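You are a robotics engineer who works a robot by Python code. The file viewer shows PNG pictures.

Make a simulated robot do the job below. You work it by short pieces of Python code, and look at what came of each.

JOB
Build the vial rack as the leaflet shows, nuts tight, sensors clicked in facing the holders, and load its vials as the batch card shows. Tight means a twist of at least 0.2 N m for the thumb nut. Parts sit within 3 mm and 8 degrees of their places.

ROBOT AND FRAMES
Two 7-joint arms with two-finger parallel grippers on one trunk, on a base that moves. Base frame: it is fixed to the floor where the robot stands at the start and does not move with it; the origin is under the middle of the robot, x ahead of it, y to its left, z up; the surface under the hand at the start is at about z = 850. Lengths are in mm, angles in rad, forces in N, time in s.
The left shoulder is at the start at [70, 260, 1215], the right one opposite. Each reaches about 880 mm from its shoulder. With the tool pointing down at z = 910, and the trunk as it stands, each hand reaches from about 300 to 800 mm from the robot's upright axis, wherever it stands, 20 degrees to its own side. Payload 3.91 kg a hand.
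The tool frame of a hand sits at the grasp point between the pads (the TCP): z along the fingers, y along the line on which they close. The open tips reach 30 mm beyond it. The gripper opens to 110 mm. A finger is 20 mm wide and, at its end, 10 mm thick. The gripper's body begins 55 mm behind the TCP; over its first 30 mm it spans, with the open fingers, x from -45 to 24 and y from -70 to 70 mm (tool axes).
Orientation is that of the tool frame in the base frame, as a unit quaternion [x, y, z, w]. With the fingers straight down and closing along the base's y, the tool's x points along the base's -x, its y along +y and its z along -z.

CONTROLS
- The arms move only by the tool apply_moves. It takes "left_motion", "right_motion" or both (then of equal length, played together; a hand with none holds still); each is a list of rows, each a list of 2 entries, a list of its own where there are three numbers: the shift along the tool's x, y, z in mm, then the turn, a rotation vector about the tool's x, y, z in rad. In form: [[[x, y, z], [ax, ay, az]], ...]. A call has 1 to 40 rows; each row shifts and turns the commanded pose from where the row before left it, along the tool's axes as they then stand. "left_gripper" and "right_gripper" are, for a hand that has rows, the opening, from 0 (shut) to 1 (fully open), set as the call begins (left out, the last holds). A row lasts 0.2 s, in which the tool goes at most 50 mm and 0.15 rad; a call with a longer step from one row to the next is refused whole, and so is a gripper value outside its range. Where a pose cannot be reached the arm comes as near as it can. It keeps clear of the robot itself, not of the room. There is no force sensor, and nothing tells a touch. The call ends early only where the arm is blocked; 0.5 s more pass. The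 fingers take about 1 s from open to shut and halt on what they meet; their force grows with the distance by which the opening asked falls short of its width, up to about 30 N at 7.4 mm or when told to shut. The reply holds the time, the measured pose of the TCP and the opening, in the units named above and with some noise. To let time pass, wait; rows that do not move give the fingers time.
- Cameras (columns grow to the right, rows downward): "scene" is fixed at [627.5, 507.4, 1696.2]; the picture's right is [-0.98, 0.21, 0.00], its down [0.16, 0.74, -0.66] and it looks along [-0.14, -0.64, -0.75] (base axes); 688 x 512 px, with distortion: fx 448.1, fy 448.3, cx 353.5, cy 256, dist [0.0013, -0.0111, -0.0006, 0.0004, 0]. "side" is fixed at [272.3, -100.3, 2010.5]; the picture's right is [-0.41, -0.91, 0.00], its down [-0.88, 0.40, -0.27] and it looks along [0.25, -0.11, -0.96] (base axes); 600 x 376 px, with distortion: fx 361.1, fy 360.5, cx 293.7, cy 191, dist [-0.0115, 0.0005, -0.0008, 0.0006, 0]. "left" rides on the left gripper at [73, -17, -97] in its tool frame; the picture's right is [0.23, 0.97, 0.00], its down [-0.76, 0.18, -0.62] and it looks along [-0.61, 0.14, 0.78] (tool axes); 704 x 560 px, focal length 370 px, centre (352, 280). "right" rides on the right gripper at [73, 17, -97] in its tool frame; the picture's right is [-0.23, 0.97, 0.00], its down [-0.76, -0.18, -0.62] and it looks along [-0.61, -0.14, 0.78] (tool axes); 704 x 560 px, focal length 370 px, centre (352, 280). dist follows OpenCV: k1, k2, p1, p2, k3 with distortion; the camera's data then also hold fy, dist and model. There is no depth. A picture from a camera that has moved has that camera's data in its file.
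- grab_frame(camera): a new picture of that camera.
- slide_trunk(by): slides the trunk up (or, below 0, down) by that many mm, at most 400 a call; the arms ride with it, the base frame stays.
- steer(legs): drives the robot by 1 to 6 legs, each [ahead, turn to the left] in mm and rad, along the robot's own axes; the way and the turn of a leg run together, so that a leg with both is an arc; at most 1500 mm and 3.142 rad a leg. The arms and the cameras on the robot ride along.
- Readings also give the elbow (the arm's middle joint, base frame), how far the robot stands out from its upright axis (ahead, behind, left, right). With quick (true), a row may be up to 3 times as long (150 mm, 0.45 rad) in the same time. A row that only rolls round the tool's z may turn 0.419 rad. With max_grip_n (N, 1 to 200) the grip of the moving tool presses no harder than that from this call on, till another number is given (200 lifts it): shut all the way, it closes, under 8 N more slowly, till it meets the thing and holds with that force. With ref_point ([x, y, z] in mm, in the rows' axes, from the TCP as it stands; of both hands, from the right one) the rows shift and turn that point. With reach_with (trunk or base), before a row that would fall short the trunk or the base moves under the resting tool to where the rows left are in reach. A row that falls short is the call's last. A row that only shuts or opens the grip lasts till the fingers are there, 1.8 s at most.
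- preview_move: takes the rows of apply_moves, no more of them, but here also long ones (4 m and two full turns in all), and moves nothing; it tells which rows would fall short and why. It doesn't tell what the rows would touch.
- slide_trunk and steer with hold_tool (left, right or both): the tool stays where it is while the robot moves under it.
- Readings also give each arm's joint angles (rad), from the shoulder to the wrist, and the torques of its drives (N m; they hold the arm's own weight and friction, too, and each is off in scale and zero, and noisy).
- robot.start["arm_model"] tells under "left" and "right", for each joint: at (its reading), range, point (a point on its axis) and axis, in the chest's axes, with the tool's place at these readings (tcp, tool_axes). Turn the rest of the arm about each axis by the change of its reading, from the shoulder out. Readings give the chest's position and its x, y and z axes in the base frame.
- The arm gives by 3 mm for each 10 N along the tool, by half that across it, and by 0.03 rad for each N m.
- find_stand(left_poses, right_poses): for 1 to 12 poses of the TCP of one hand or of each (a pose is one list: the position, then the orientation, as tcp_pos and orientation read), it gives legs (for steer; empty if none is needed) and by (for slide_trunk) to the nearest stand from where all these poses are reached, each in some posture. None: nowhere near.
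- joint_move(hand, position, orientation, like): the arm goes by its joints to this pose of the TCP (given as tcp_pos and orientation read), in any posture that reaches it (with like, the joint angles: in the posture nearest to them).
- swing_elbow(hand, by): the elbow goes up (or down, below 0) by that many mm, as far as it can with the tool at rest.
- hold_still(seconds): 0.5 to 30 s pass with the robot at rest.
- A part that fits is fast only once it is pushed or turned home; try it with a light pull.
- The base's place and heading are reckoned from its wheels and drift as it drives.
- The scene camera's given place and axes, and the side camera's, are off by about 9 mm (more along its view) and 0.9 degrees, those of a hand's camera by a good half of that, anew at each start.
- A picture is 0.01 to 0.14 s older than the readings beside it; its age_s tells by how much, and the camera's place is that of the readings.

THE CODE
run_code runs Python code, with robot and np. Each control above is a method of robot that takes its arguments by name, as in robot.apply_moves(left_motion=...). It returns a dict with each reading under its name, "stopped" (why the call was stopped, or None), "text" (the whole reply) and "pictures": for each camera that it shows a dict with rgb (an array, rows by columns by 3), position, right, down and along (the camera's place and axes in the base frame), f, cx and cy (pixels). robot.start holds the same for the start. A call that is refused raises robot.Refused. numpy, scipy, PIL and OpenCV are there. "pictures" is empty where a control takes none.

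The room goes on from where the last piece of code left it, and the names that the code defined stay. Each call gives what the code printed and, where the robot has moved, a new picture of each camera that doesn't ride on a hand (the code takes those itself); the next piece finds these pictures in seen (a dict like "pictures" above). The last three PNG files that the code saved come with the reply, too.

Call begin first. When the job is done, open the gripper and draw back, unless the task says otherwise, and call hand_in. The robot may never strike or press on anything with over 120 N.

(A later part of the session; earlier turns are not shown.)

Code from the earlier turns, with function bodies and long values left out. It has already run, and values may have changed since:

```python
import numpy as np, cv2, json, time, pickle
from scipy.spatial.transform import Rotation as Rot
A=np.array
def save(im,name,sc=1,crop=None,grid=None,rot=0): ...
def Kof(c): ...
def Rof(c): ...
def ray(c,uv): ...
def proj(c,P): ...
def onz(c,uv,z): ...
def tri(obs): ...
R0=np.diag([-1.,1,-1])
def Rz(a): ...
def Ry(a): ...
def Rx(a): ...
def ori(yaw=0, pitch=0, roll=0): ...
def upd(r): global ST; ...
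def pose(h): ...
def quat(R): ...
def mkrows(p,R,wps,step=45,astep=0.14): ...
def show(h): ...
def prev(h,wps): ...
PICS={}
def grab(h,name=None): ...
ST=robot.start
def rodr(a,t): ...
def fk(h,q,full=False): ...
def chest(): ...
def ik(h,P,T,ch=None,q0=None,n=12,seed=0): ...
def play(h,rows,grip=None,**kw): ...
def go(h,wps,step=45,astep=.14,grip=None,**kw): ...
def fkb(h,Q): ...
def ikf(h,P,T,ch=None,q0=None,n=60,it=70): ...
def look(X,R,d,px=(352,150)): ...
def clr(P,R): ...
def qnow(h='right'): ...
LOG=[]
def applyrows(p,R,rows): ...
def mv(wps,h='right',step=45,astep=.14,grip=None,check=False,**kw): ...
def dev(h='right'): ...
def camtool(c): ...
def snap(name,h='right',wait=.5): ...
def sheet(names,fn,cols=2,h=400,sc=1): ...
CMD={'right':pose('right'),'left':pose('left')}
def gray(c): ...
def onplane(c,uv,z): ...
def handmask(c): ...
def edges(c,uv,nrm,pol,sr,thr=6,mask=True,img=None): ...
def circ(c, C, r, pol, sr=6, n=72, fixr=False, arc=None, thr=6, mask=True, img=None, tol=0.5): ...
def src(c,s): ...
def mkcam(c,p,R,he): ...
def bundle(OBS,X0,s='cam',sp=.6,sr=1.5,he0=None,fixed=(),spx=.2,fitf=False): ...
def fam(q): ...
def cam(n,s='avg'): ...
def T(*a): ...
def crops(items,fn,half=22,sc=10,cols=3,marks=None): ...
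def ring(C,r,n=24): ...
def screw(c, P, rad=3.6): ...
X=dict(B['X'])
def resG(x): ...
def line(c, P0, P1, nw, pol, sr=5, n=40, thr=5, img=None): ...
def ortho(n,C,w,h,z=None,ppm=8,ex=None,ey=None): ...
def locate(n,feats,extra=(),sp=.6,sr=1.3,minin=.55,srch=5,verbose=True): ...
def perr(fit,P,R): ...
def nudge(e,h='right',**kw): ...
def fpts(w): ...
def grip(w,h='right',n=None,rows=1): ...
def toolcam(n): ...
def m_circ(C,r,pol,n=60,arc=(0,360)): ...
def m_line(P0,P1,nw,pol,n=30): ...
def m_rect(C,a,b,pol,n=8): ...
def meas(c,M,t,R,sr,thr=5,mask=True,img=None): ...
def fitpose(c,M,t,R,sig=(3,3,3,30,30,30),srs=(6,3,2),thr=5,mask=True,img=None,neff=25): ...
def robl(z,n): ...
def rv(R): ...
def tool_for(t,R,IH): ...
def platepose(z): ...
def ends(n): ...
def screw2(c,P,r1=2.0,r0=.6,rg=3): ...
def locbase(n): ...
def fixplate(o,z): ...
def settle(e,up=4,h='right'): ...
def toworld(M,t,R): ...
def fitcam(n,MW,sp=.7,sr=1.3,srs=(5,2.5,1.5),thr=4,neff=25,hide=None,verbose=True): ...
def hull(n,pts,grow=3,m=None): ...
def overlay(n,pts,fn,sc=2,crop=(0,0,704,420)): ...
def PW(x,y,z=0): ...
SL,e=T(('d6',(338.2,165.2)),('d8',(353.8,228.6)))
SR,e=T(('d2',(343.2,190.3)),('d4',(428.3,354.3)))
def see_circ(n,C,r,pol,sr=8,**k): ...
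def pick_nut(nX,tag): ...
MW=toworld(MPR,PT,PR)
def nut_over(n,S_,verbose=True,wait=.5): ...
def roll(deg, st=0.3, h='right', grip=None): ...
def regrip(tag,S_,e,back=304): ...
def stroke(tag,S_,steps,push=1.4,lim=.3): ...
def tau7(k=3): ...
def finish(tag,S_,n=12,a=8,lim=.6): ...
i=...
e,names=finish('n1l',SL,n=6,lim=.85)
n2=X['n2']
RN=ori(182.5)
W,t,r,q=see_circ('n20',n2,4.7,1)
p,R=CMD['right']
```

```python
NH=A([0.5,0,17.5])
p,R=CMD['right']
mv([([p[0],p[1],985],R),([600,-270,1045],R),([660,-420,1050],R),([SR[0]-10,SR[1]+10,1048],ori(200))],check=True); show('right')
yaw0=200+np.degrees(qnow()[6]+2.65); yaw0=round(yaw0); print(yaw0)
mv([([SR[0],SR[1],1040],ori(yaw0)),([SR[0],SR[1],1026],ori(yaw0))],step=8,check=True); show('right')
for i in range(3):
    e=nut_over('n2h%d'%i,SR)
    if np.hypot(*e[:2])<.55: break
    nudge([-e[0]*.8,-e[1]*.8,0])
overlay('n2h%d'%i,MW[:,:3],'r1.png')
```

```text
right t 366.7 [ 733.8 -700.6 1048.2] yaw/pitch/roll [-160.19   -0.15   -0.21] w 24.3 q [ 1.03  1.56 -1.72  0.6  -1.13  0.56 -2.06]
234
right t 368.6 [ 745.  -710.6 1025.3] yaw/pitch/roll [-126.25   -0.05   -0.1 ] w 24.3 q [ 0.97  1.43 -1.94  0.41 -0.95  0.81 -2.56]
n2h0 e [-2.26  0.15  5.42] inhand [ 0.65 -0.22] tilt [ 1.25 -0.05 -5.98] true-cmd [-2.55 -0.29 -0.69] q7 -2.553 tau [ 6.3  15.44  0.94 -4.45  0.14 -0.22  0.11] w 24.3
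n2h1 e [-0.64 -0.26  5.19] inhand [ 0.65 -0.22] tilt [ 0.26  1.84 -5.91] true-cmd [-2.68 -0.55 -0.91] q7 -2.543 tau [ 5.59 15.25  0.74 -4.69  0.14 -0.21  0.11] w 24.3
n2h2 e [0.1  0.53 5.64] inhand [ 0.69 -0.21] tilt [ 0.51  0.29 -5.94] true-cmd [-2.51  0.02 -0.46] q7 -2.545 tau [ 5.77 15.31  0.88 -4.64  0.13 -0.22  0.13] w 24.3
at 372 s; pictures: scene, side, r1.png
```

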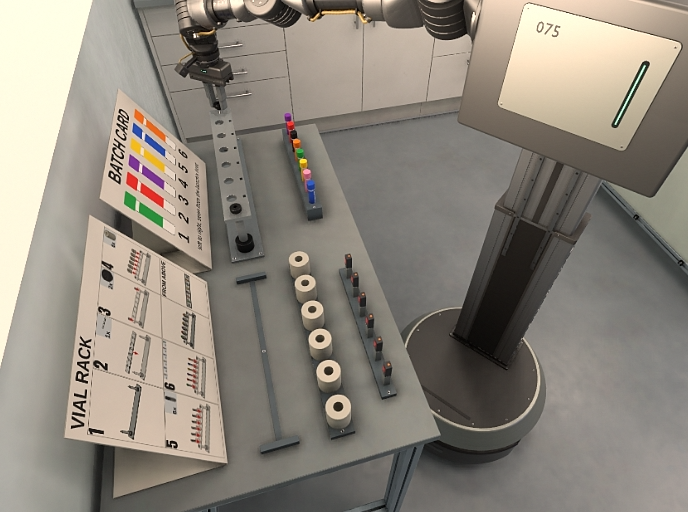

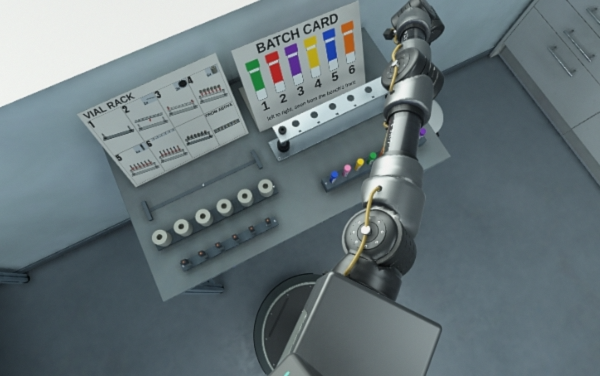

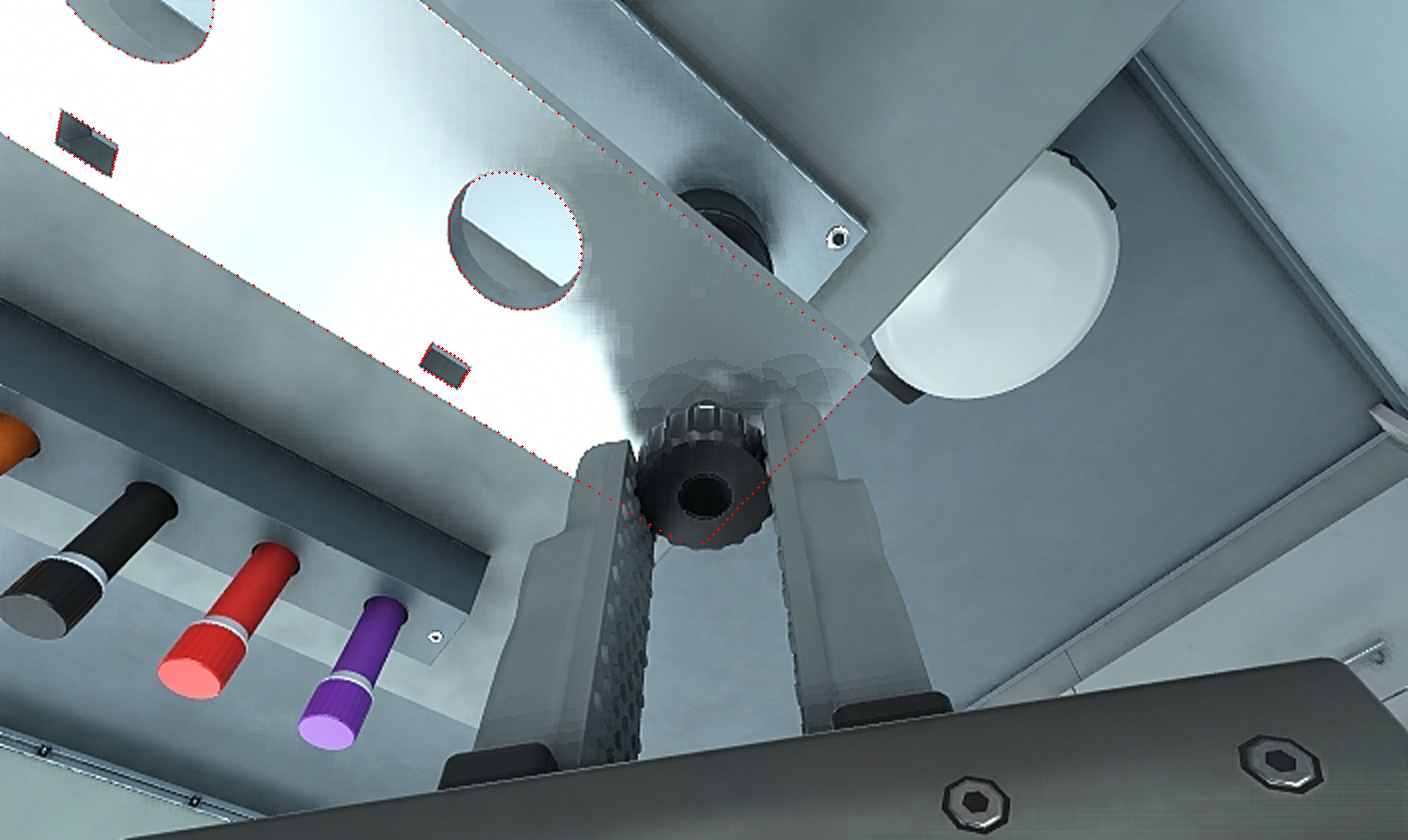

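```python
for n in('d2','d3','n2h0','n2h1','n2h2'):
    c=cam(n); uv=screw(c,X['sRb']); print(n,onz(c,uv,X['sRb'][2])-X['sRb'])
nudge([0,0,18],step=10)
upd(robot.slide_trunk(by=-60,hold_tool='right')); upd(robot.hold_still(seconds=.5)); show('right'); print(dev(),ST['chest position'])
e=nut_over('n2h3',SR); nudge([-e[0],-e[1],4-e[2]],step=8)
for i in range(4,7):
    e=nut_over('n2h%d'%i,SR); c=cam('n2h%d'%i); uv=screw(c,X['sRb']); print(onz(c,uv,X['sRb'][2])-X['sRb'])
    if np.hypot(*e[:2])<.55: break
    nudge([-e[0]*.8,-e[1]*.8,0])
```

```text
d2 [-0.15  0.14  0.  ]
d3 [-0.16  0.25  0.  ]
n2h0 [0.3  0.42 0.  ]
n2h1 [0.26 0.47 0.  ]
n2h2 [0.22 0.43 0.  ]
right t 374.5 [ 747.4 -709.6 1044.4] yaw/pitch/roll [-126.25   -0.05   -0.1 ] w 24.3 q [ 1.35  1.36 -2.4   0.15 -1.24  1.01 -2.83]
[-2.04  0.15  0.4   1.78  0.91 -4.45] [64.7, -119.6, 1333.0]
n2h3 e [ 0.71  0.34 23.73] inhand [ 0.67 -0.2 ] tilt [ 0.68  0.03 -5.86] true-cmd [-1.9  -0.18 -0.37] q7 -2.827 tau [ 6.75  5.72 -0.27 -5.03  0.18 -0.21  0.14] w 24.3
n2h4 e [0.22 0.37 3.96] inhand [ 0.64 -0.22] tilt [ 1.01  0.93 -6.36] true-cmd [-1.65  0.18 -0.42] q7 -2.777 tau [ 6.75  6.27  0.34 -4.59  0.15 -0.17  0.13] w 24.3
[0.05 0.44 0.  ]
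at 377 s; pictures: scene, side
```

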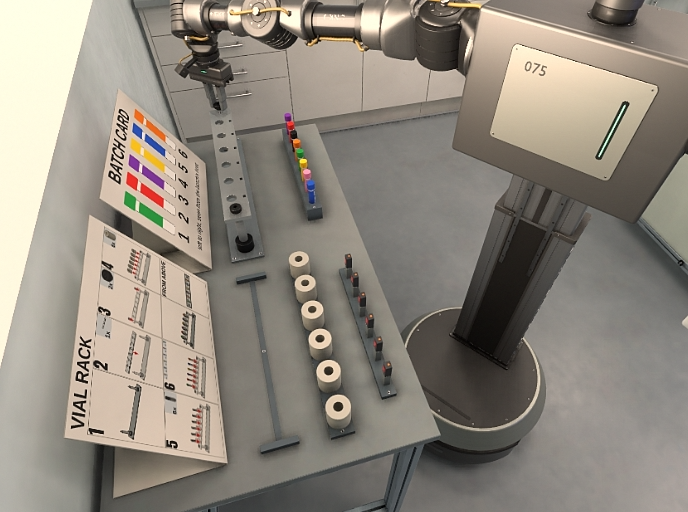

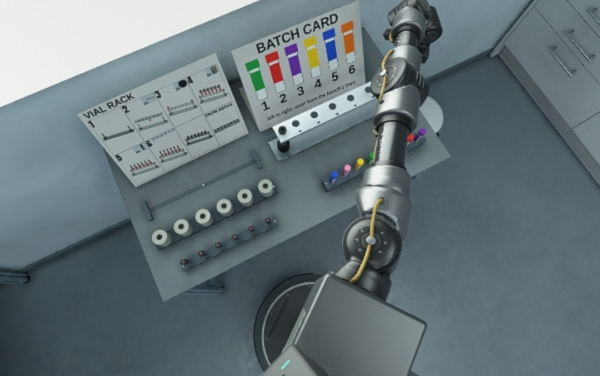

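```python
show('right'); print(ST['right_elbow'])
P,R=pose('right')
for o in ikf('right',P-[0,0,12],R,n=80): print(o)
print(ikf('right',P-[0,0,12],R,q0=qnow()))
r=prev('right',[(P-[0,0,14],R)])
```

```text
right t 376.6 [ 747.3 -709.9 1023.6] yaw/pitch/roll [-126.25   -0.05   -0.1 ] w 24.3 q [ 1.32  1.4  -2.26  0.25 -1.19  0.88 -2.78]
[577.1, -509.1, 1295.0]
(array([-0.44,  1.73, -0.76,  0.81, -0.55,  0.84, -2.13]), np.float64(0.71), np.float64(0.0), array([ 550.82, -545.84, 1362.46]))
(array([ 2.25,  1.32,  2.16,  0.83,  0.49,  0.85, -1.3 ]), np.float64(0.41), np.float64(0.0), array([ 568.91, -526.11, 1365.75]))
(array([ 1.38,  1.44, -2.27,  0.36, -1.13,  0.8 , -2.7 ]), np.float64(0.29), np.float64(0.0), array([ 570.66, -523.66, 1302.56]))
(array([ 0.4 ,  1.08,  0.97,  0.53,  1.02, -1.73,  0.57]), np.float64(0.27), np.float64(0.0), array([ 561.71, -497.54, 1200.29]))
(array([ 0.16,  1.09,  1.57,  0.59, -0.96, -1.77,  2.27]), np.float64(0.24), np.float64(0.0), array([ 523.07, -534.49, 1191.67]))
(array([ 0.2 ,  0.96,  1.41,  0.87, -0.24, -1.85,  1.64]), np.float64(0.15), np.float64(0.0), array([ 523.44, -503.67, 1147.45]))
(array([ 0.28,  1.42, -2.28,  0.05,  1.14,  1.11, -0.62]), np.float64(0.01), np.float64(0.0), array([ 520.2 , -562.57, 1252.69]))
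[(array([ 1.38,  1.44, -2.27,  0.36, -1.13,  0.8 , -2.7 ]), np.float64(0.29), np.float64(0.0), array([ 570.66, -523.66, 1302.56]))]
every row is in reach
at 377 s; pictures: scene, side
```

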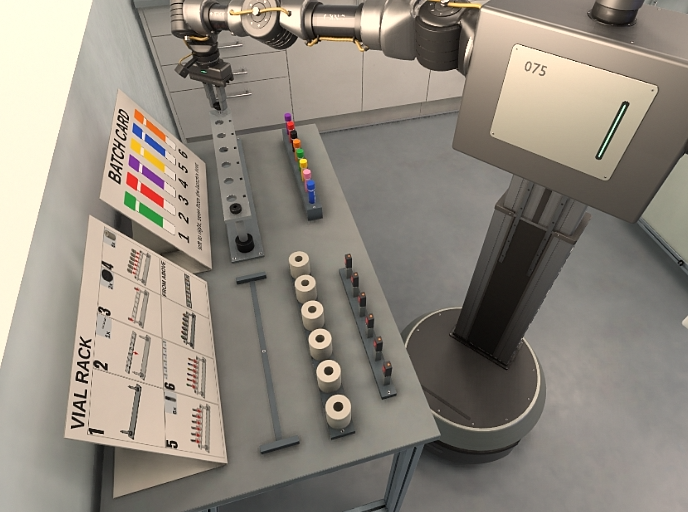

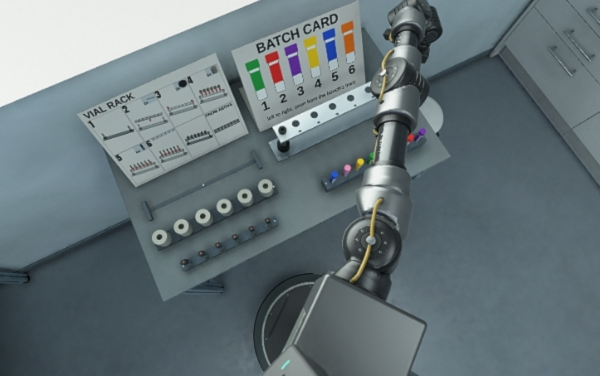

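```python
nudge([-8,8,22],step=10)
r=upd(robot.swing_elbow(hand='right',by=60)); print([ (k,v) for k,v in r.items() if 'elbow' in k]); upd(robot.hold_still(seconds=.5)); show('right'); print(dev())
```

```text
[('left_elbow', [-22.4, 360.7, 1632.1]), ('right_elbow', [567.0, -525.8, 1319.9])]
right t 378.8 [ 738.8 -702.5 1044.6] yaw/pitch/roll [-126.41   -0.05   -0.1 ] w 24.3 q [ 1.63  1.47 -2.19  0.29 -1.4   0.54 -2.95]
[-1.93 -0.41 -1.67  1.78  0.91 -7.14]
at 379 s; pictures: scene, side
```

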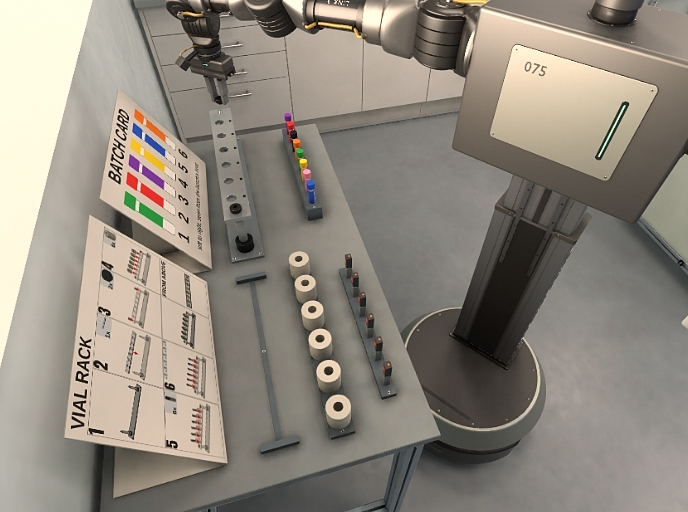

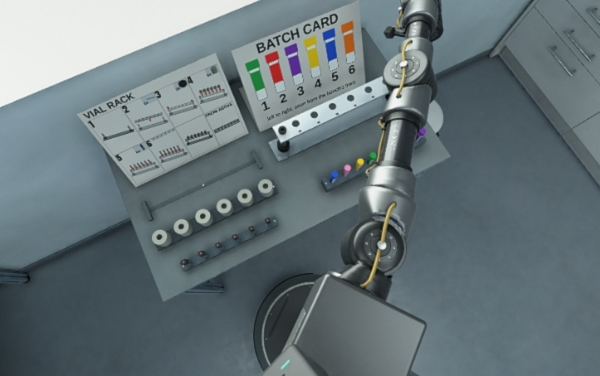

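```python
def jmove(P,R,like,h='right'):
    o=ikf(h,P,R,q0=like)[0]; print('target posture',o[:3])
    # check the joint-space path with my model
    q0=qnow(h); Q=q0+(o[0]-q0)*np.linspace(0,1,15)[:,None]; c,C=chest(); pp,tt,_,_=fkb(h,Q); pp=pp@C.T+c
    print('path box',pp.min(0),pp.max(0),'max tilt',np.degrees(np.arccos(-tt[:,2,2].max())).round())
    r=upd(robot.joint_move(hand=h,position=[float(x) for x in P],orientation=quat(R),like=[float(x) for x in o[0]])); CMD[h]=(A(P,float),R); upd(robot.hold_still(seconds=.5)); show(h); print(dev(h))
mv([([700,-660,1060],ori(215)),([680,-640,1105],ori(215))],check=True); show('right')
jmove([680,-640,1105],ori(215),[-.3,1.9,-.8,1.2,-.8,.8,-1.9])
mv([([SR[0],SR[1],1050],ori(215))],check=True); show('right')
yaw0=round(215+np.degrees(qnow()[6]+2.65)); print(yaw0)
mv([([SR[0],SR[1],1040],ori(yaw0)),([SR[0],SR[1],1025],ori(yaw0))],step=8,check=True); show('right')
for i in range(3):
    e=nut_over('n2h%d'%i,SR)
    if np.hypot(*e[:2])<.55: break
    nudge([-e[0]*.8,-e[1]*.8,0])
```

```text
Traceback (most recent call last):
  File "code61", line 8, in <module>
    mv([([700,-660,1060],ori(215)),([680,-640,1105],ori(215))],check=True); show('right')
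    ~~^^^^^^^^^^^^^^^^^^^^^^^^^^^^^^^^^^^^^^^^^^^^^^^^^^^^^^^^^^^^^^^^^^^^
RuntimeError: right hand would fall short: row 1, 2, 3, 4, 5 (row 1: joint 5 at its end (1 is at the shoulder); short by 14.0 mm and 0.07 rad; another posture of the arm reaches the last pose; with reach_with the robot looks for a place from which the rows are in reach)
at 379 s; pictures: scene, side
```

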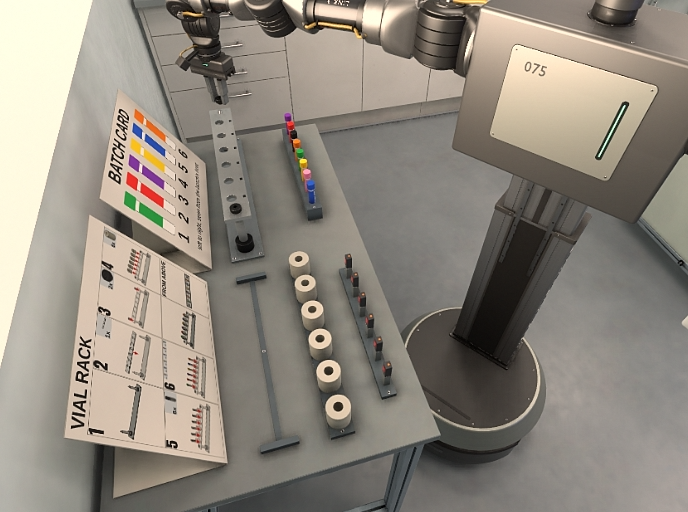

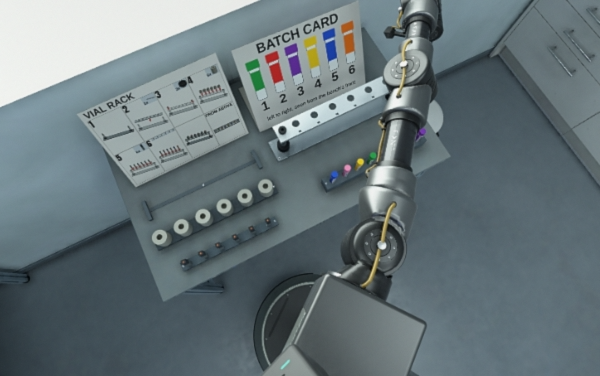

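```python
def trunk(by,h='right'):
    z=ST['chest position'][2]; upd(robot.slide_trunk(by=by)); upd(robot.hold_still(seconds=.5)); dz=ST['chest position'][2]-z
    for k in CMD: CMD[k]=(CMD[k][0]+[0,0,dz],CMD[k][1])
    print('trunk',ST['chest position'],dev(h))
trunk(60); show('right')
jmove([700,-660,1110],ori(215),[-.3,1.9,-.8,1.2,-.8,.8,-1.9])
mv([([SR[0],SR[1],1050],ori(215))],check=True); show('right')
yaw0=round(215+np.degrees(qnow()[6]+2.65)); print(yaw0)
mv([([SR[0],SR[1],1040],ori(yaw0)),([SR[0],SR[1],1026],ori(yaw0))],step=8,check=True); show('right')
for i in range(3):
    e=nut_over('n2h%d'%i,SR)
    if np.hypot(*e[:2])<.55: break
    nudge([-e[0]*.8,-e[1]*.8,0])
```

```text
trunk [63.3, -120.1, 1393.9] [-3.43 -0.21  0.93  1.78  0.91 -7.14]
right t 380.6 [ 737.3 -702.3 1105.6] yaw/pitch/roll [-126.41   -0.05   -0.1 ] w 24.3 q [ 1.69  1.48 -2.25  0.31 -1.4   0.54 -2.94]
target posture (array([ 0.15,  1.95, -1.22,  1.32, -0.58,  0.59, -1.7 ]), np.float64(0.61), np.float64(0.0))
path box [ 686.16 -737.27 1055.16] [ 736.98 -659.97 1110.01] max tilt 2.0
right t 384.6 [ 700.3 -659.7 1110. ] yaw/pitch/roll [-144.98   -0.07    0.14] w 24.3 q [ 0.15  1.96 -1.23  1.33 -0.56  0.59 -1.69]
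[ 0.3   0.3   0.   -1.31 -2.51  0.39]
right t 386.2 [ 746.8 -710.  1049.5] yaw/pitch/roll [-144.98   -0.07    0.14] w 24.3 q [-0.6   1.7  -0.61  0.78 -0.54  0.83 -1.8 ]
264
right t 388.4 [ 748.3 -710.1 1025.9] yaw/pitch/roll [-96.32   0.09  -0.08] w 24.3 q [-0.96  1.72 -0.52  0.79 -0.13  0.86 -2.32]
n2h0 e [0.42 0.51 6.14] inhand [ 0.96 -0.06] tilt [-1.44  2.15 -4.01] true-cmd [0.44 0.06 0.03] q7 -2.32 tau [ 4.64 14.46  0.29 -5.53  0.26 -0.16  0.16] w 24.3
n2h1 e [0.27 0.22 5.9 ] inhand [0.4 0.3] tilt [-1.6   2.21 -4.46] true-cmd [ 0.63  0.18 -0.2 ] q7 -2.32 tau [ 5.27 14.99  0.04 -5.12  0.15 -0.21  0.11] w 24.3
at 390 s; pictures: scene, side
```

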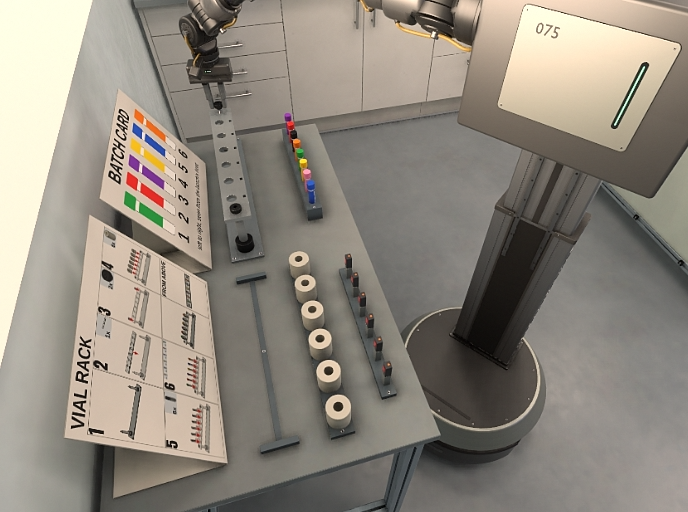

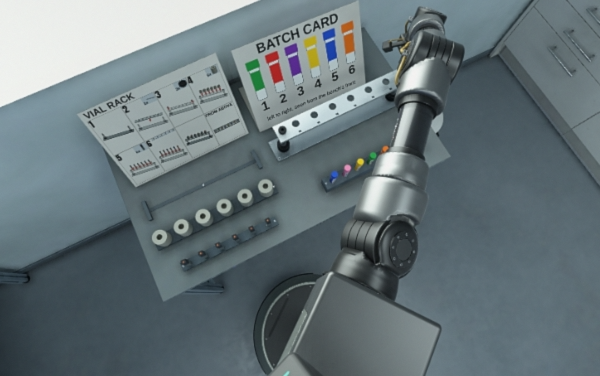

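```python
nudge([0,0,-4],step=2); e=nut_over('n2i',SR)
for i in range(6):
    nudge([0,0,-1.5],step=.75); e=nut_over('n2i%d'%i,SR)
    if (PICS['n2i%d'%i]['fit'][0]-CMD['right'][0])[2]>1.1: break
if e[2]<-1.8:
    for i in range(4):
        roll(72,.2); e=nut_over('n2t%d'%i,SR); print(qnow())
```

```text
n2i e [-0.88  0.02  2.21] inhand [0.47 0.09] tilt [-2.2   0.97 -4.14] true-cmd [-0.56  0.    0.11] q7 -2.314 tau [ 5.15 13.96  0.18 -5.29  0.18 -0.21  0.13] w 24.3
n2i0 e [-0.55 -0.25  0.41] inhand [0.48 0.09] tilt [-1.77  1.38 -4.41] true-cmd [-0.22 -0.28 -0.2 ] q7 -2.309 tau [ 5.49 13.    0.08 -5.38  0.13 -0.21  0.13] w 24.3
n2i1 e [-0.29 -0.4  -1.12] inhand [0.49 0.08] tilt [-2.67  2.16 -3.67] true-cmd [ 0.06 -0.4  -0.22] q7 -2.304 tau [ 5.64 11.94 -0.01 -5.3   0.15 -0.22  0.12] w 24.3
n2i2 e [-0.46 -0.45 -2.66] inhand [1.05 0.14] tilt [-2.92  1.15 -3.96] true-cmd [-0.14 -0.44 -0.27] q7 -2.304 tau [ 5.   11.25 -0.32 -4.92  0.    0.12  0.12] w 24.3
n2i3 e [-0.03 -0.55 -3.37] inhand [ 0.56 -0.02] tilt [-3.53 -1.   -3.02] true-cmd [ 0.22 -0.52  0.53] q7 -2.3 tau [ 4.18  9.99 -0.53 -3.76 -0.24  0.24  0.12] w 24.3
n2i4 e [ 0.   -0.51 -3.33] inhand [0.56 0.  ] tilt [-3.63 -0.91 -3.28] true-cmd [ 0.26 -0.48  2.06] q7 -2.293 tau [ 4.45  8.47 -0.31 -3.58 -0.05  0.01  0.12] w 24.3
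n2t0 e [-0.28 -0.32 -3.43] inhand [ 0.66 -0.  ] tilt [-3.17  3.05 -2.62] true-cmd [-0.32  0.09  1.96] q7 -1.157 tau [ 5.21  8.72  0.46 -3.62  0.24 -0.24  0.1 ] w 24.3
[-1.18  1.69 -0.24  0.74 -0.24  0.86 -1.16]
n2t1 e [-0.17 -0.25 -3.48] inhand [0.74 0.13] tilt [ 2.58  0.09 -2.75] true-cmd [-0.07  0.5   1.92] q7 0.131 tau [ 4.09  8.22 -0.4  -4.44 -0.14 -0.35  0.16] w 24.3
[-1.18  1.69 -0.26  0.75 -0.2   0.86  0.13]
n2t2 e [ 0.18 -0.17 -3.87] inhand [ 0.69 -0.11] tilt [ 1.15 -3.57 -3.83] true-cmd [0.74 0.57 1.53] q7 1.342 tau [ 3.63  7.37 -0.79 -4.31 -0.45 -0.11  0.15] w 24.3
[-1.18  1.69 -0.22  0.74 -0.25  0.85  1.34]
n2t3 e [ 0.38 -0.37 -4.29] inhand [0.72 0.12] tilt [-3.16 -5.07  0.55] true-cmd [ 1.   -0.06  1.11] q7 2.615 tau [ 3.5   8.67 -0.07 -3.14 -0.24  0.44  0.19] w 24.3
[-1.15  1.69 -0.26  0.76 -0.24  0.84  2.62]
at 406 s; pictures: scene, side
```

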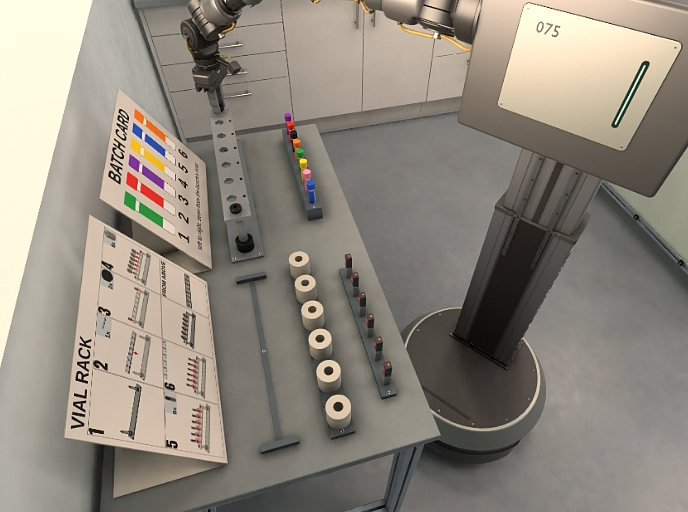

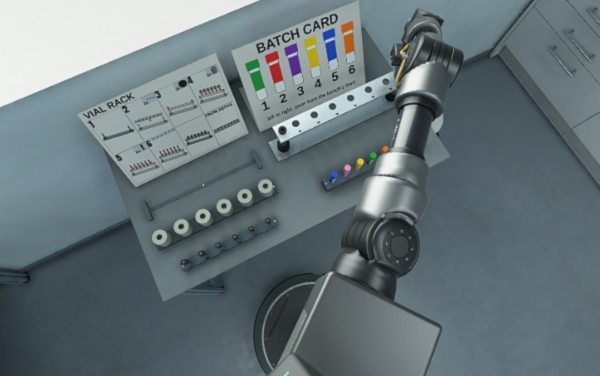

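```python
def stroke(tag,S_,steps,push=1.2,lim=.33):
    nudge([0,0,-push]); hit=False
    for i,a in enumerate(steps):
        roll(a,.2); t0_=ST['right_joint torques'][6]; n='%s_%d'%(tag,i); e=nut_over(n,S_,verbose=False)
        print(n,e,'tau',t0_,PICS[n]['tau'][6],'pre',(PICS[n]['fit'][0]-CMD['right'][0]).round(1),'w',PICS[n]['w'],qnow()[[0,4,6]])
        if max(t0_,PICS[n]['tau'][6])>lim: print('torque up'); hit=True; break
    return e,hit
NH=A([0,0,17.5])
for k,steps in enumerate(([72]*4,[72]*4,[36]*8)):
    e=regrip('n2r%d'%k,SR,e,back=288); e,hit=stroke('n2s%d'%k,SR,steps)
    if hit: break
```

```text
n2r0g e [ 0.04 -0.01 -4.18] inhand [-0.31 -0.02] tilt [ 2.63 -1.76 -7.45] true-cmd [-0.32 -0.38 -0.01] q7 -2.3 tau [ 5.25 12.06  0.04 -5.2   0.19 -0.27  0.14] w 24.9
n2s0_0 [ 0.28 -0.27 -4.18] tau 0.15 0.17 pre [-0.2 -0.5  1.2] w 24.9 [-1.18 -0.29 -1.2 ]
n2s0_1 [ 0.22 -0.56 -4.24] tau 0.13 0.04 pre [-0.2 -0.8  1.1] w 24.9 [-1.18 -0.28 -0.53]
n2s0_2 [-0.09 -0.55 -4.61] tau 0.15 0.17 pre [-0.4 -0.8  0.8] w 24.9 [-1.18 -0.32  0.69]
n2s0_3 [-0.08 -0.33 -4.98] tau 0.19 0.15 pre [-0.4 -0.5  0.4] w 24.9 [-1.18 -0.3   1.97]
n2r1g e [-1.11  1.71 -4.41] inhand [-1.77  0.12] tilt [  1.23   4.52 591.19] true-cmd [-3.61  2.59  0.81] q7 -2.763 tau [ 6.55 11.91  0.75 -6.5   0.66 -0.51  0.08] w 24.5
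n2s1_0 [ 1.93  1.7  -4.27] tau 0.16 0.1 pre [-0.7  2.6  2.2] w 24.5 [-1.19 -0.3  -1.79]
n2s1_1 [ 2.34 -1.7  -4.61] tau 0.18 0.1 pre [-0.4 -0.5  1.8] w 24.5 [-1.18 -0.22 -0.47]
n2s1_2 [-0.38 -2.79 -4.9 ] tau 0.15 0.12 pre [-3.  -1.5  1.5] w 24.4 [-1.18 -0.26  0.76]
n2s1_3 [-2.13 -0.69 -5.51] tau 0.16 0.17 pre [-4.5  0.3  0.9] w 24.4 [-1.18 -0.23  2.04]
n2r2g e [-0.99  1.46 -5.41] inhand [-1.5   0.13] tilt [  0.92   3.34 590.54] true-cmd [-4.08  4.75  1.83] q7 -2.941 tau [ 6.26 13.    1.   -5.79  0.6  -0.41  0.12] w 24.6
n2s2_0 [ 0.31  1.99 -5.45] tau 0.11 0.11 pre [-2.8  5.2  3. ] w 24.6 [-1.18 -0.32 -2.44]
n2s2_1 [ 1.67  1.44 -5.34] tau 0.14 0.17 pre [-1.6  4.7  3.1] w 24.6 [-1.15 -0.29 -1.79]
n2s2_2 [ 2.19  0.1  -5.68] tau 0.16 0.13 pre [-1.1  3.4  2.8] w 24.6 [-1.18 -0.34 -1.21]
n2s2_3 [ 2.03 -1.49 -5.57] tau 0.11 0.19 pre [-1.3  2.   2.9] w 24.6 [-1.18 -0.31 -0.55]
n2s2_4 [ 0.95 -2.3  -5.9 ] tau 0.16 0.19 pre [-2.2  1.2  2.5] w 24.6 [-1.18 -0.27  0.11]
n2s2_5 [-0.4  -2.56 -5.83] tau 0.17 0.14 pre [-3.5  1.   2.6] w 24.6 [-1.19 -0.36  0.67]
n2s2_6 [-1.49 -1.89 -6.08] tau 0.14 0.1 pre [-4.4  1.6  2.4] w 24.6 [-1.18 -0.28  1.36]
n2s2_7 [-2.04 -0.63 -6.3 ] tau 0.16 0.2 pre [-5.1  2.8  2.1] w 24.6 [-1.18 -0.3   1.97]
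at 460 s; pictures: scene, side
```

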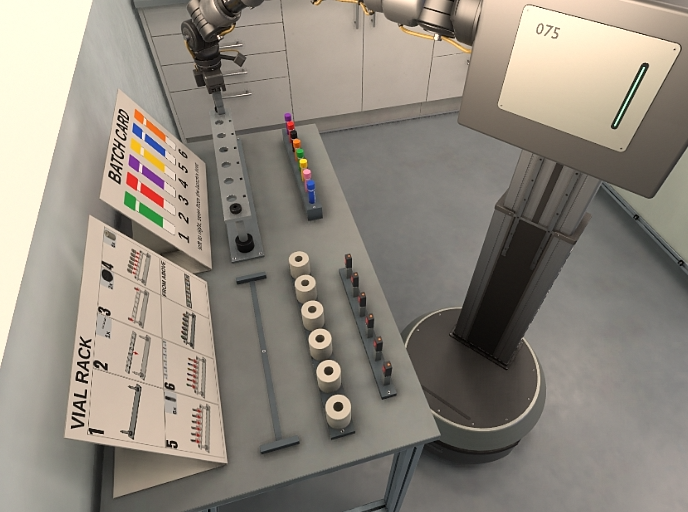

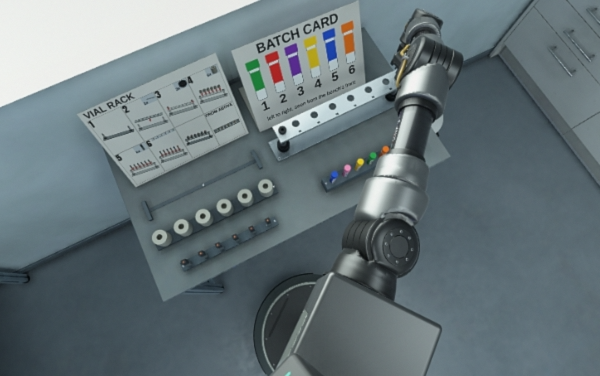

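```python
print(ST['text'])
grip(40); snap('n2x'); p,R=fitcam('n2x',MW); print(p-SR,rv(R@R0.T)); 
e=Rot.from_matrix(R@R0.T).as_euler('xyz',degrees=True); CMD['right']=(p.copy(),ori(e[2]))
BASEKEYS=None
def play(h,rows,grip=None,**kw):
    global BASEKEYS
    r=None
    for i in range(0,len(rows),40):
        a={h+'_motion':rows[i:i+40]}
        if grip is not None: a[h+'_gripper']=float(grip)
        r=upd(robot.apply_moves(**a,**kw)); LOG.append(r['text'])
        extra=[k for k in r if k not in robot.start and 'joints allow' not in k]
        if extra: print('NOTE',{k:r[k] for k in extra})
        if r.get('stopped') or any('short' in k for k in r): print(r['text']); break
    return r
def checkdev(h='right',tol=7,atol=30):
    d=dev(h)
    if np.linalg.norm(d[:3])>tol or np.linalg.norm(d[3:])>atol:
        print(LOG[-1]); raise RuntimeError('pose off command %s'%d)
def roll(deg,st=.3,h='right',grip=None):
    a=np.radians(deg); n=max(1,int(np.ceil(abs(a)/st))); rows=[[[0,0,0],[0,0,a/n]]]*n
    r=play(h,rows,grip); CMD[h]=applyrows(*CMD[h],rows)
    if r.get('stopped') or any('short' in k for k in r): raise RuntimeError('roll ended early')
    checkdev(h,atol=45)
_mv0=mv
def mv(wps,h='right',tol=7,**k):
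    r=_mv0(wps,h,**k); checkdev(h,tol); return r
o=circ(cam('n2x'),A([SR[0],SR[1],SR[2]-6.5+16.2]),4.7,1,8,thr=2.5); print(o, SR)
overlay('n2x',ring([SR[0],SR[1],SR[2]-6.5+16.2],13),'r1.png',3,(200,120,500,340))
```

```text
time: 459.7
left_tcp_pos: [231.6, 351.0, 1435.4]
left_orientation: [0.816, -0.578, -0.002, -0.001]
left_gripper_width: 109.9
left_joint angles: [2.686, 0.522, -2.18, 1.937, -1.306, 0.874, -2.258]
left_joint torques: [15.19, -5.48, 5.34, -5.02, 0.04, 0.07, -0.19]
left_elbow: [-24.9, 358.8, 1690.4]
right_tcp_pos: [745.0, -709.2, 1013.4]
right_orientation: [-0.083, 0.997, -0.003, -0.002]
right_gripper_width: 24.6
right_joint angles: [-1.18, 1.686, -0.194, 0.744, -0.305, 0.848, 1.972]
right_joint torques: [7.43, 12.96, 2.62, -3.86, 1.33, 0.25, 0.2]
right_elbow: [559.1, -539.8, 1379.7]
trunk travel left (down, up): [-901.0, 39.0]
robot x, y, heading: [66.7, -117.4, 0.687]
stands out: [498.0, 284.0, 504.0, 949.0]
chest position: [63.3, -120.7, 1393.0]
chest axes: [[0.7744, 0.6327, 0.0007], [-0.6327, 0.7744, 0.0001], [-0.0005, -0.0006, 1.0]]
  fitcam n2x 250 245 0.26 [-0.89 -0.09 -0.33  0.24 -0.08 -0.57]
[-0.44  1.42 27.03] [  1.19   3.87 166.86]
(array([ 747.23, -710.18,  995.89]), np.float64(4.667332217989111), np.float64(0.75), np.float64(0.2561998990575502), array([348.24, 251.4 ])) [ 747.12 -709.84  986.19]
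at 461 s; pictures: scene, side, r1.png
```

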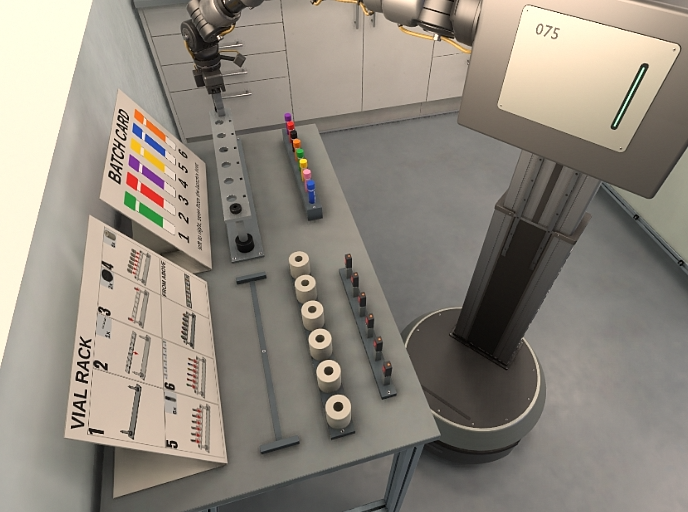

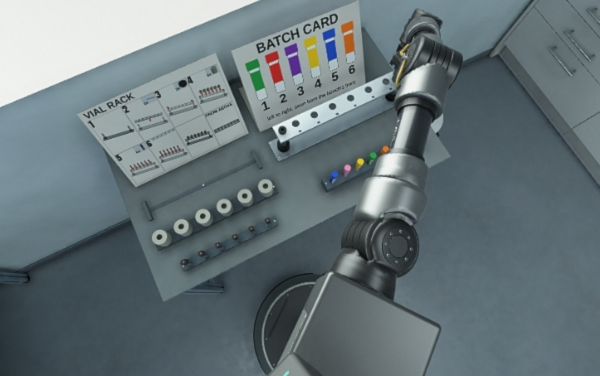

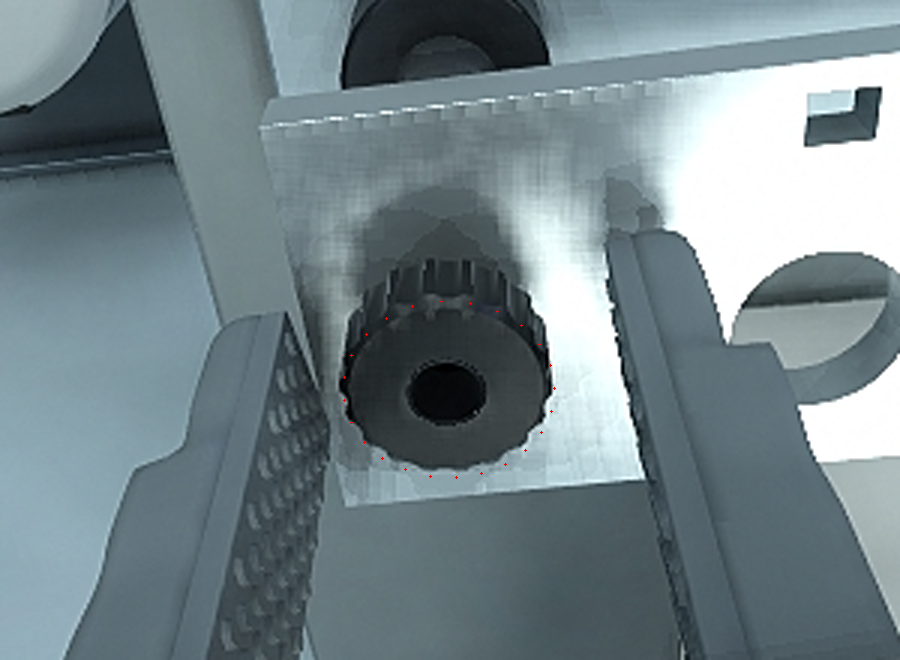

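```python
def regrip(tag,S_,ez,q7to=-2.45):
    grip(40); roll(-np.degrees(qnow()[6]-q7to),.41)
    for i in range(3):
        e2=nut_over(tag+'o',S_,verbose=False); d=A([-e2[0],-e2[1],ez-e2[2]])
        if abs(d).max()<.5: break
        nudge(d*.85)
    w=grip(0); return nut_over(tag+'g',S_)
e=regrip('n2r3',SR,-6.5); e,hit=stroke('n2s3',SR,[48]*6,push=1.0)
if not hit: e=regrip('n2r4',SR,e[2]); e,hit=stroke('n2s4',SR,[24]*12,push=1.0)
```

```text
n2r3g e [ 0.07  0.36 -6.11] inhand [-0.01  0.21] tilt [-0.78 -0.48  0.48] true-cmd [-0.25  0.66  0.26] q7 -2.164 tau [ 5.08  9.04 -0.34 -4.91  0.1  -0.1   0.12] w 24.6
n2s3_0 [ 0.42  0.06 -6.17] tau 0.13 0.15 pre [0.2 0.4 1.2] w 24.6 [-1.18 -0.24 -1.57]
n2s3_1 [ 0.57 -0.49 -6.19] tau 0.16 0.16 pre [ 0.2 -0.1  1.2] w 24.6 [-1.18 -0.27 -0.76]
n2s3_2 [ 0.26 -1.   -6.38] tau 0.17 0.08 pre [-0.1 -0.5  1. ] w 24.6 [-1.18 -0.18  0.17]
n2s3_3 [-0.13 -0.73 -6.8 ] tau 0.1 0.12 pre [-0.4 -0.3  0.6] w 24.5 [-1.16 -0.14  1.03]
n2s3_4 [-0.28 -0.41 -6.93] tau 0.16 0.16 pre [-0.4 -0.1  0.4] w 24.5 [-1.17 -0.22  1.81]
NOTE {'right hand out of reach, approached as far as the arm can': 'row 1 (row 1: joint 1 at its end (1 is at the shoulder); short by 2.0 mm and 0.175 rad)'}
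time: 478.1
left_tcp_pos: [233.2, 350.2, 1435.5]
left_orientation: [0.816, -0.578, -0.003, -0.001]
left_gripper_width: 109.9
left_joint angles: [2.684, 0.522, -2.178, 1.939, -1.306, 0.871, -2.255]
left_joint torques: [15.47, -5.49, 5.22, -4.8, 0.07, 0.08, -0.16]
left_elbow: [-25.3, 359.6, 1689.6]
right_tcp_pos: [747.2, -710.2, 1012.8]
right_orientation: [-0.202, 0.979, -0.001, -0.002]
right_gripper_width: 24.5
right_joint angles: [-1.169, 1.696, -0.262, 0.756, -0.218, 0.853, 1.806]
right_joint torques: [4.9, 10.64, 1.01, -4.05, 0.31, 0.8, 0.18]
right_elbow: [559.8, -536.1, 1382.4]
right hand out of reach, approached as far as the arm can: row 1 (row 1: joint 1 at its end (1 is at the shoulder); short by 2.0 mm and 0.175 rad)
right joints allow a turn about the tool's z of: [1.222, -5.061]
trunk travel left (down, up): [-903.0, 37.0]
robot x, y, heading: [66.8, -117.4, 0.689]
stands out: [499.0, 284.0, 503.0, 950.0]
chest position: [64.1, -120.5, 1392.8]
chest axes: [[0.7743, 0.6328, 0.0], [-0.6328, 0.7743, 0.0012], [0.0008, -0.0009, 1.0]]
Traceback (most recent call last):
  File "code66", line 9, in <module>
    e=regrip('n2r3',SR,-6.5); e,hit=stroke('n2s3',SR,[48]*6,push=1.0)
                                    ~~~~~~^^^^^^^^^^^^^^^^^^^^^^^^^^^
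  File "code64", line 5, in stroke
    roll(a,.2); t0_=ST['right_joint torques'][6]; n='%s_%d'%(tag,i); e=nut_over(n,S_,verbose=False)
    ~~~~^^^^^^
  File "code65", line 25, in roll
    checkdev(h,atol=45)
    ~~~~~~~~^^^^^^^^^^^
  File "code65", line 20, in checkdev
    print(LOG[-1]); raise RuntimeError('pose off command %s'%d)
                    ^^^^^^^^^^^^^^^^^^^^^^^^^^^^^^^^^^^^^^^^^^^
RuntimeError: pose off command [ -0.23  -0.09   0.28  -1.13   4.47 837.64]
at 478 s; pictures: scene, side
```

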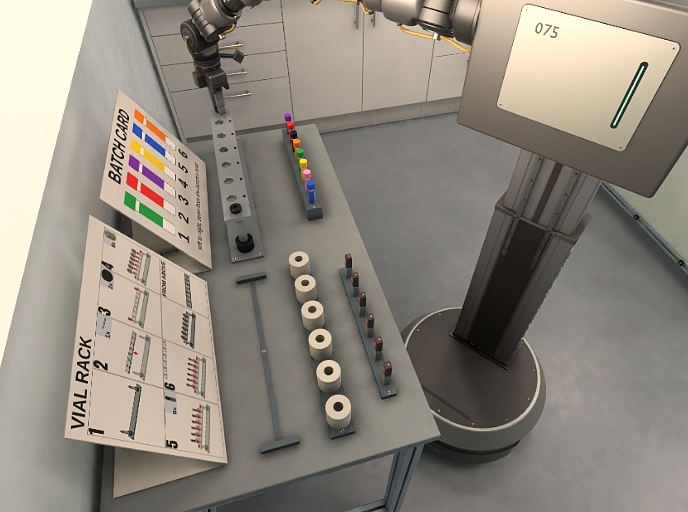

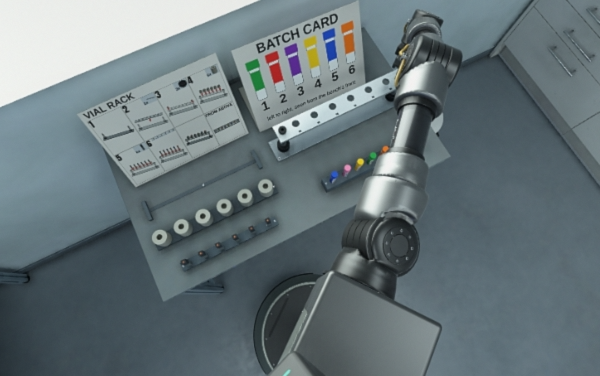

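```python
def bad(r): return bool(r.get('stopped')) or any(('short' in k or 'out of reach' in k) for k in r)
def play(h,rows,grip=None,**kw):
    r=None
    for i in range(0,len(rows),40):
        a={h+'_motion':rows[i:i+40]}
        if grip is not None: a[h+'_gripper']=float(grip)
        r=upd(robot.apply_moves(**a,**kw)); LOG.append(r['text'])
        extra=[k for k in r if k not in robot.start and 'joints allow' not in k]
        if extra: print('NOTE',{k:r[k] for k in extra})
        if bad(r): CMD[h]=pose(h); show(h); raise RuntimeError('move ended early')
    return r
def resync(h='right'):
    c=snap('tmp'); p,R=cam('tmp')['tool']; e=Rot.from_matrix(R@R0.T).as_euler('xyz',degrees=True); CMD[h]=(p.copy(),R); print('resync',p,e)
CMD['right']=pose('right'); grip(44); resync()
p,R=CMD['right']; e_=Rot.from_matrix(R@R0.T).as_euler('xyz',degrees=True)
mv([(p+[0,0,22],ori(e_[2]))],step=10); show('right')
r=upd(robot.swing_elbow(hand='right',by=-25)); upd(robot.hold_still(seconds=.5)); show('right'); print(dev(),ST['right_elbow'])
roll(-150,.41); show('right'); print(ST['right_elbow'])
```

```text
resync [ 747.73 -708.89 1014.3 ] [ 0.03  0.33 23.22]
right t 480.7 [ 746.7 -709.6 1035.6] yaw/pitch/roll [23.9   0.36  0.04] w 44.4 q [-0.76  1.72 -0.64  0.81 -0.24  0.85  1.78]
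right t 482.4 [ 746.4 -709.6 1035.5] yaw/pitch/roll [23.65  0.38  0.15] w 44.4 q [-0.92  1.66 -0.22  0.7  -0.65  0.81  1.43]
[-1.33 -0.71 -0.8   5.12 -5.07  7.51] [552.8, -545.0, 1383.6]
right t 484.2 [ 746.8 -709.4 1036.1] yaw/pitch/roll [173.81  -0.     0.  ] w 44.4 q [-0.9   1.76 -0.74  0.83  0.11  0.85 -0.56]
[562.3, -531.4, 1406.9]
at 484 s; pictures: scene, side
```

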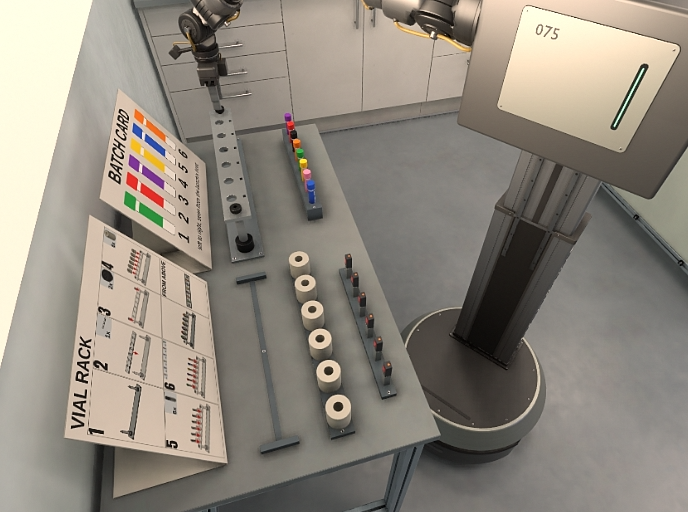

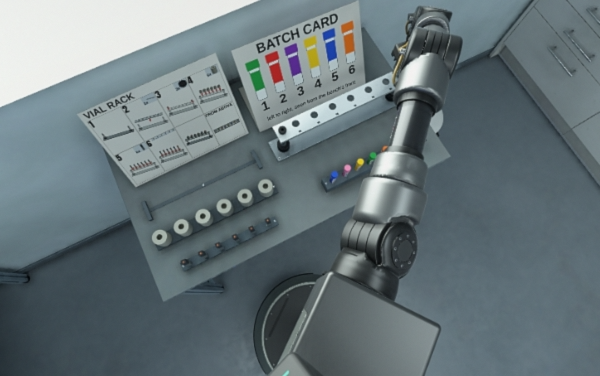

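```python
upd(robot.slide_trunk(by=-50,hold_tool='right')); upd(robot.hold_still(seconds=.5)); show('right'); print(dev(),ST['chest position'],ST['right_elbow'])
roll(-100,.41); show('right')
resync(); p,R=CMD['right']; e_=Rot.from_matrix(R@R0.T).as_euler('xyz',degrees=True)
mv([([SR[0],SR[1],1014],ori(round(e_[2]*2)/2))],step=8); show('right'); e=nut_over('n2y',SR)
```

```text
right t 486.3 [ 746.3 -708.4 1035.7] yaw/pitch/roll [173.58   0.01  -0.11] w 44.4 q [-0.58  1.85 -1.06  0.92  0.14  0.88 -0.53]
[-1.43  0.49 -0.6   2.   -0.12  6.17] [63.0, -119.8, 1343.4] [559.3, -532.4, 1398.8]
right t 487.9 [ 746.2 -708.4 1035.4] yaw/pitch/roll [-86.27   0.08   0.08] w 44.4 q [-0.95  1.84 -1.1   0.78  0.75  0.81 -1.79]
resync [ 746.38 -708.63 1035.54] [  0.21   0.01 -86.36]
right t 489.5 [ 746.6 -710.1 1014.6] yaw/pitch/roll [-86.35  -0.07   0.25] w 44.4 q [-0.99  1.81 -0.96  0.79  0.61  0.83 -1.89]
n2y e [-0.08 -0.27 -5.98] inhand [1.23 0.5 ] tilt [ 0.43 -3.02  1.24] true-cmd [-0.19 -0.29 -0.09] q7 -1.892 tau [ 4.85 13.82 -1.94 -4.85  0.19 -0.24  0.12] w 44.4
at 490 s; pictures: scene, side
```

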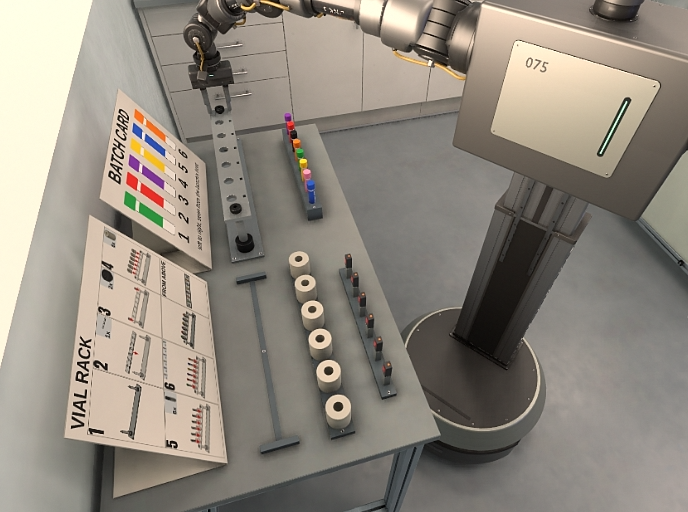

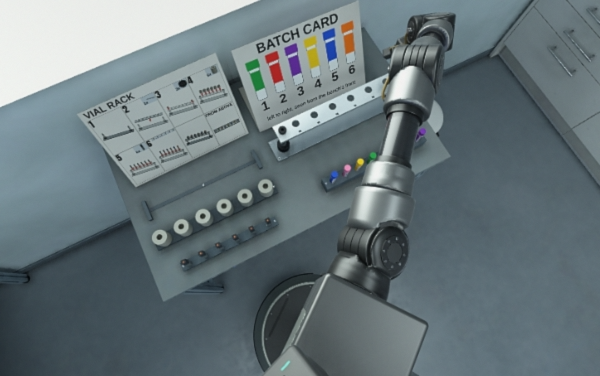

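```python
nudge([0,0,-1.2]); grip(0); e=nut_over('n2r5g',SR)
e,hit=stroke('n2s5',SR,[24]*10,push=.9)
if not hit: e=regrip('n2r6',SR,e[2],-1.9); e,hit=stroke('n2s6',SR,[20]*11,push=.7)
```

```text
n2r5g e [ 0.07 -0.29 -7.6 ] inhand [0.21 0.13] tilt [ 0.68 -2.88  1.58] true-cmd [-0.03 -0.31 -0.51] q7 -1.916 tau [ 4.37 14.56 -1.76 -4.11  0.08  0.07  0.18] w 25.0
n2s5_0 [ 0.01 -0.37 -7.72] tau 0.17 0.04 pre [-0.1 -0.3  0.3] w 25.0 [-0.85  0.34 -1.7 ]
n2s5_1 [ 0.15 -0.11 -7.35] tau 0.16 0.11 pre [-0.  -0.1  0.6] w 25.0 [-0.75  0.17 -1.41]
n2s5_2 [ 0.04 -0.27 -7.61] tau 0.24 0.13 pre [-0.1 -0.3  0.4] w 25.0 [-0.66  0.   -1.13]
n2s5_3 [-0.02 -0.23 -7.66] tau 0.3 0.21 pre [-0.2 -0.2  0.3] w 25.0 [-0.58 -0.18 -0.85]
n2s5_4 [ 0.49 -0.67 -7.58] tau 0.32 0.24 pre [ 0.4 -0.6  0.4] w 24.7 [-0.53 -0.35 -0.57]
n2s5_5 [-0.19 -0.27 -7.73] tau 0.44 0.31 pre [-0.2 -0.2  0.3] w 24.3 [-0.51 -0.52 -0.29]
torque up
at 501 s; pictures: scene, side
```

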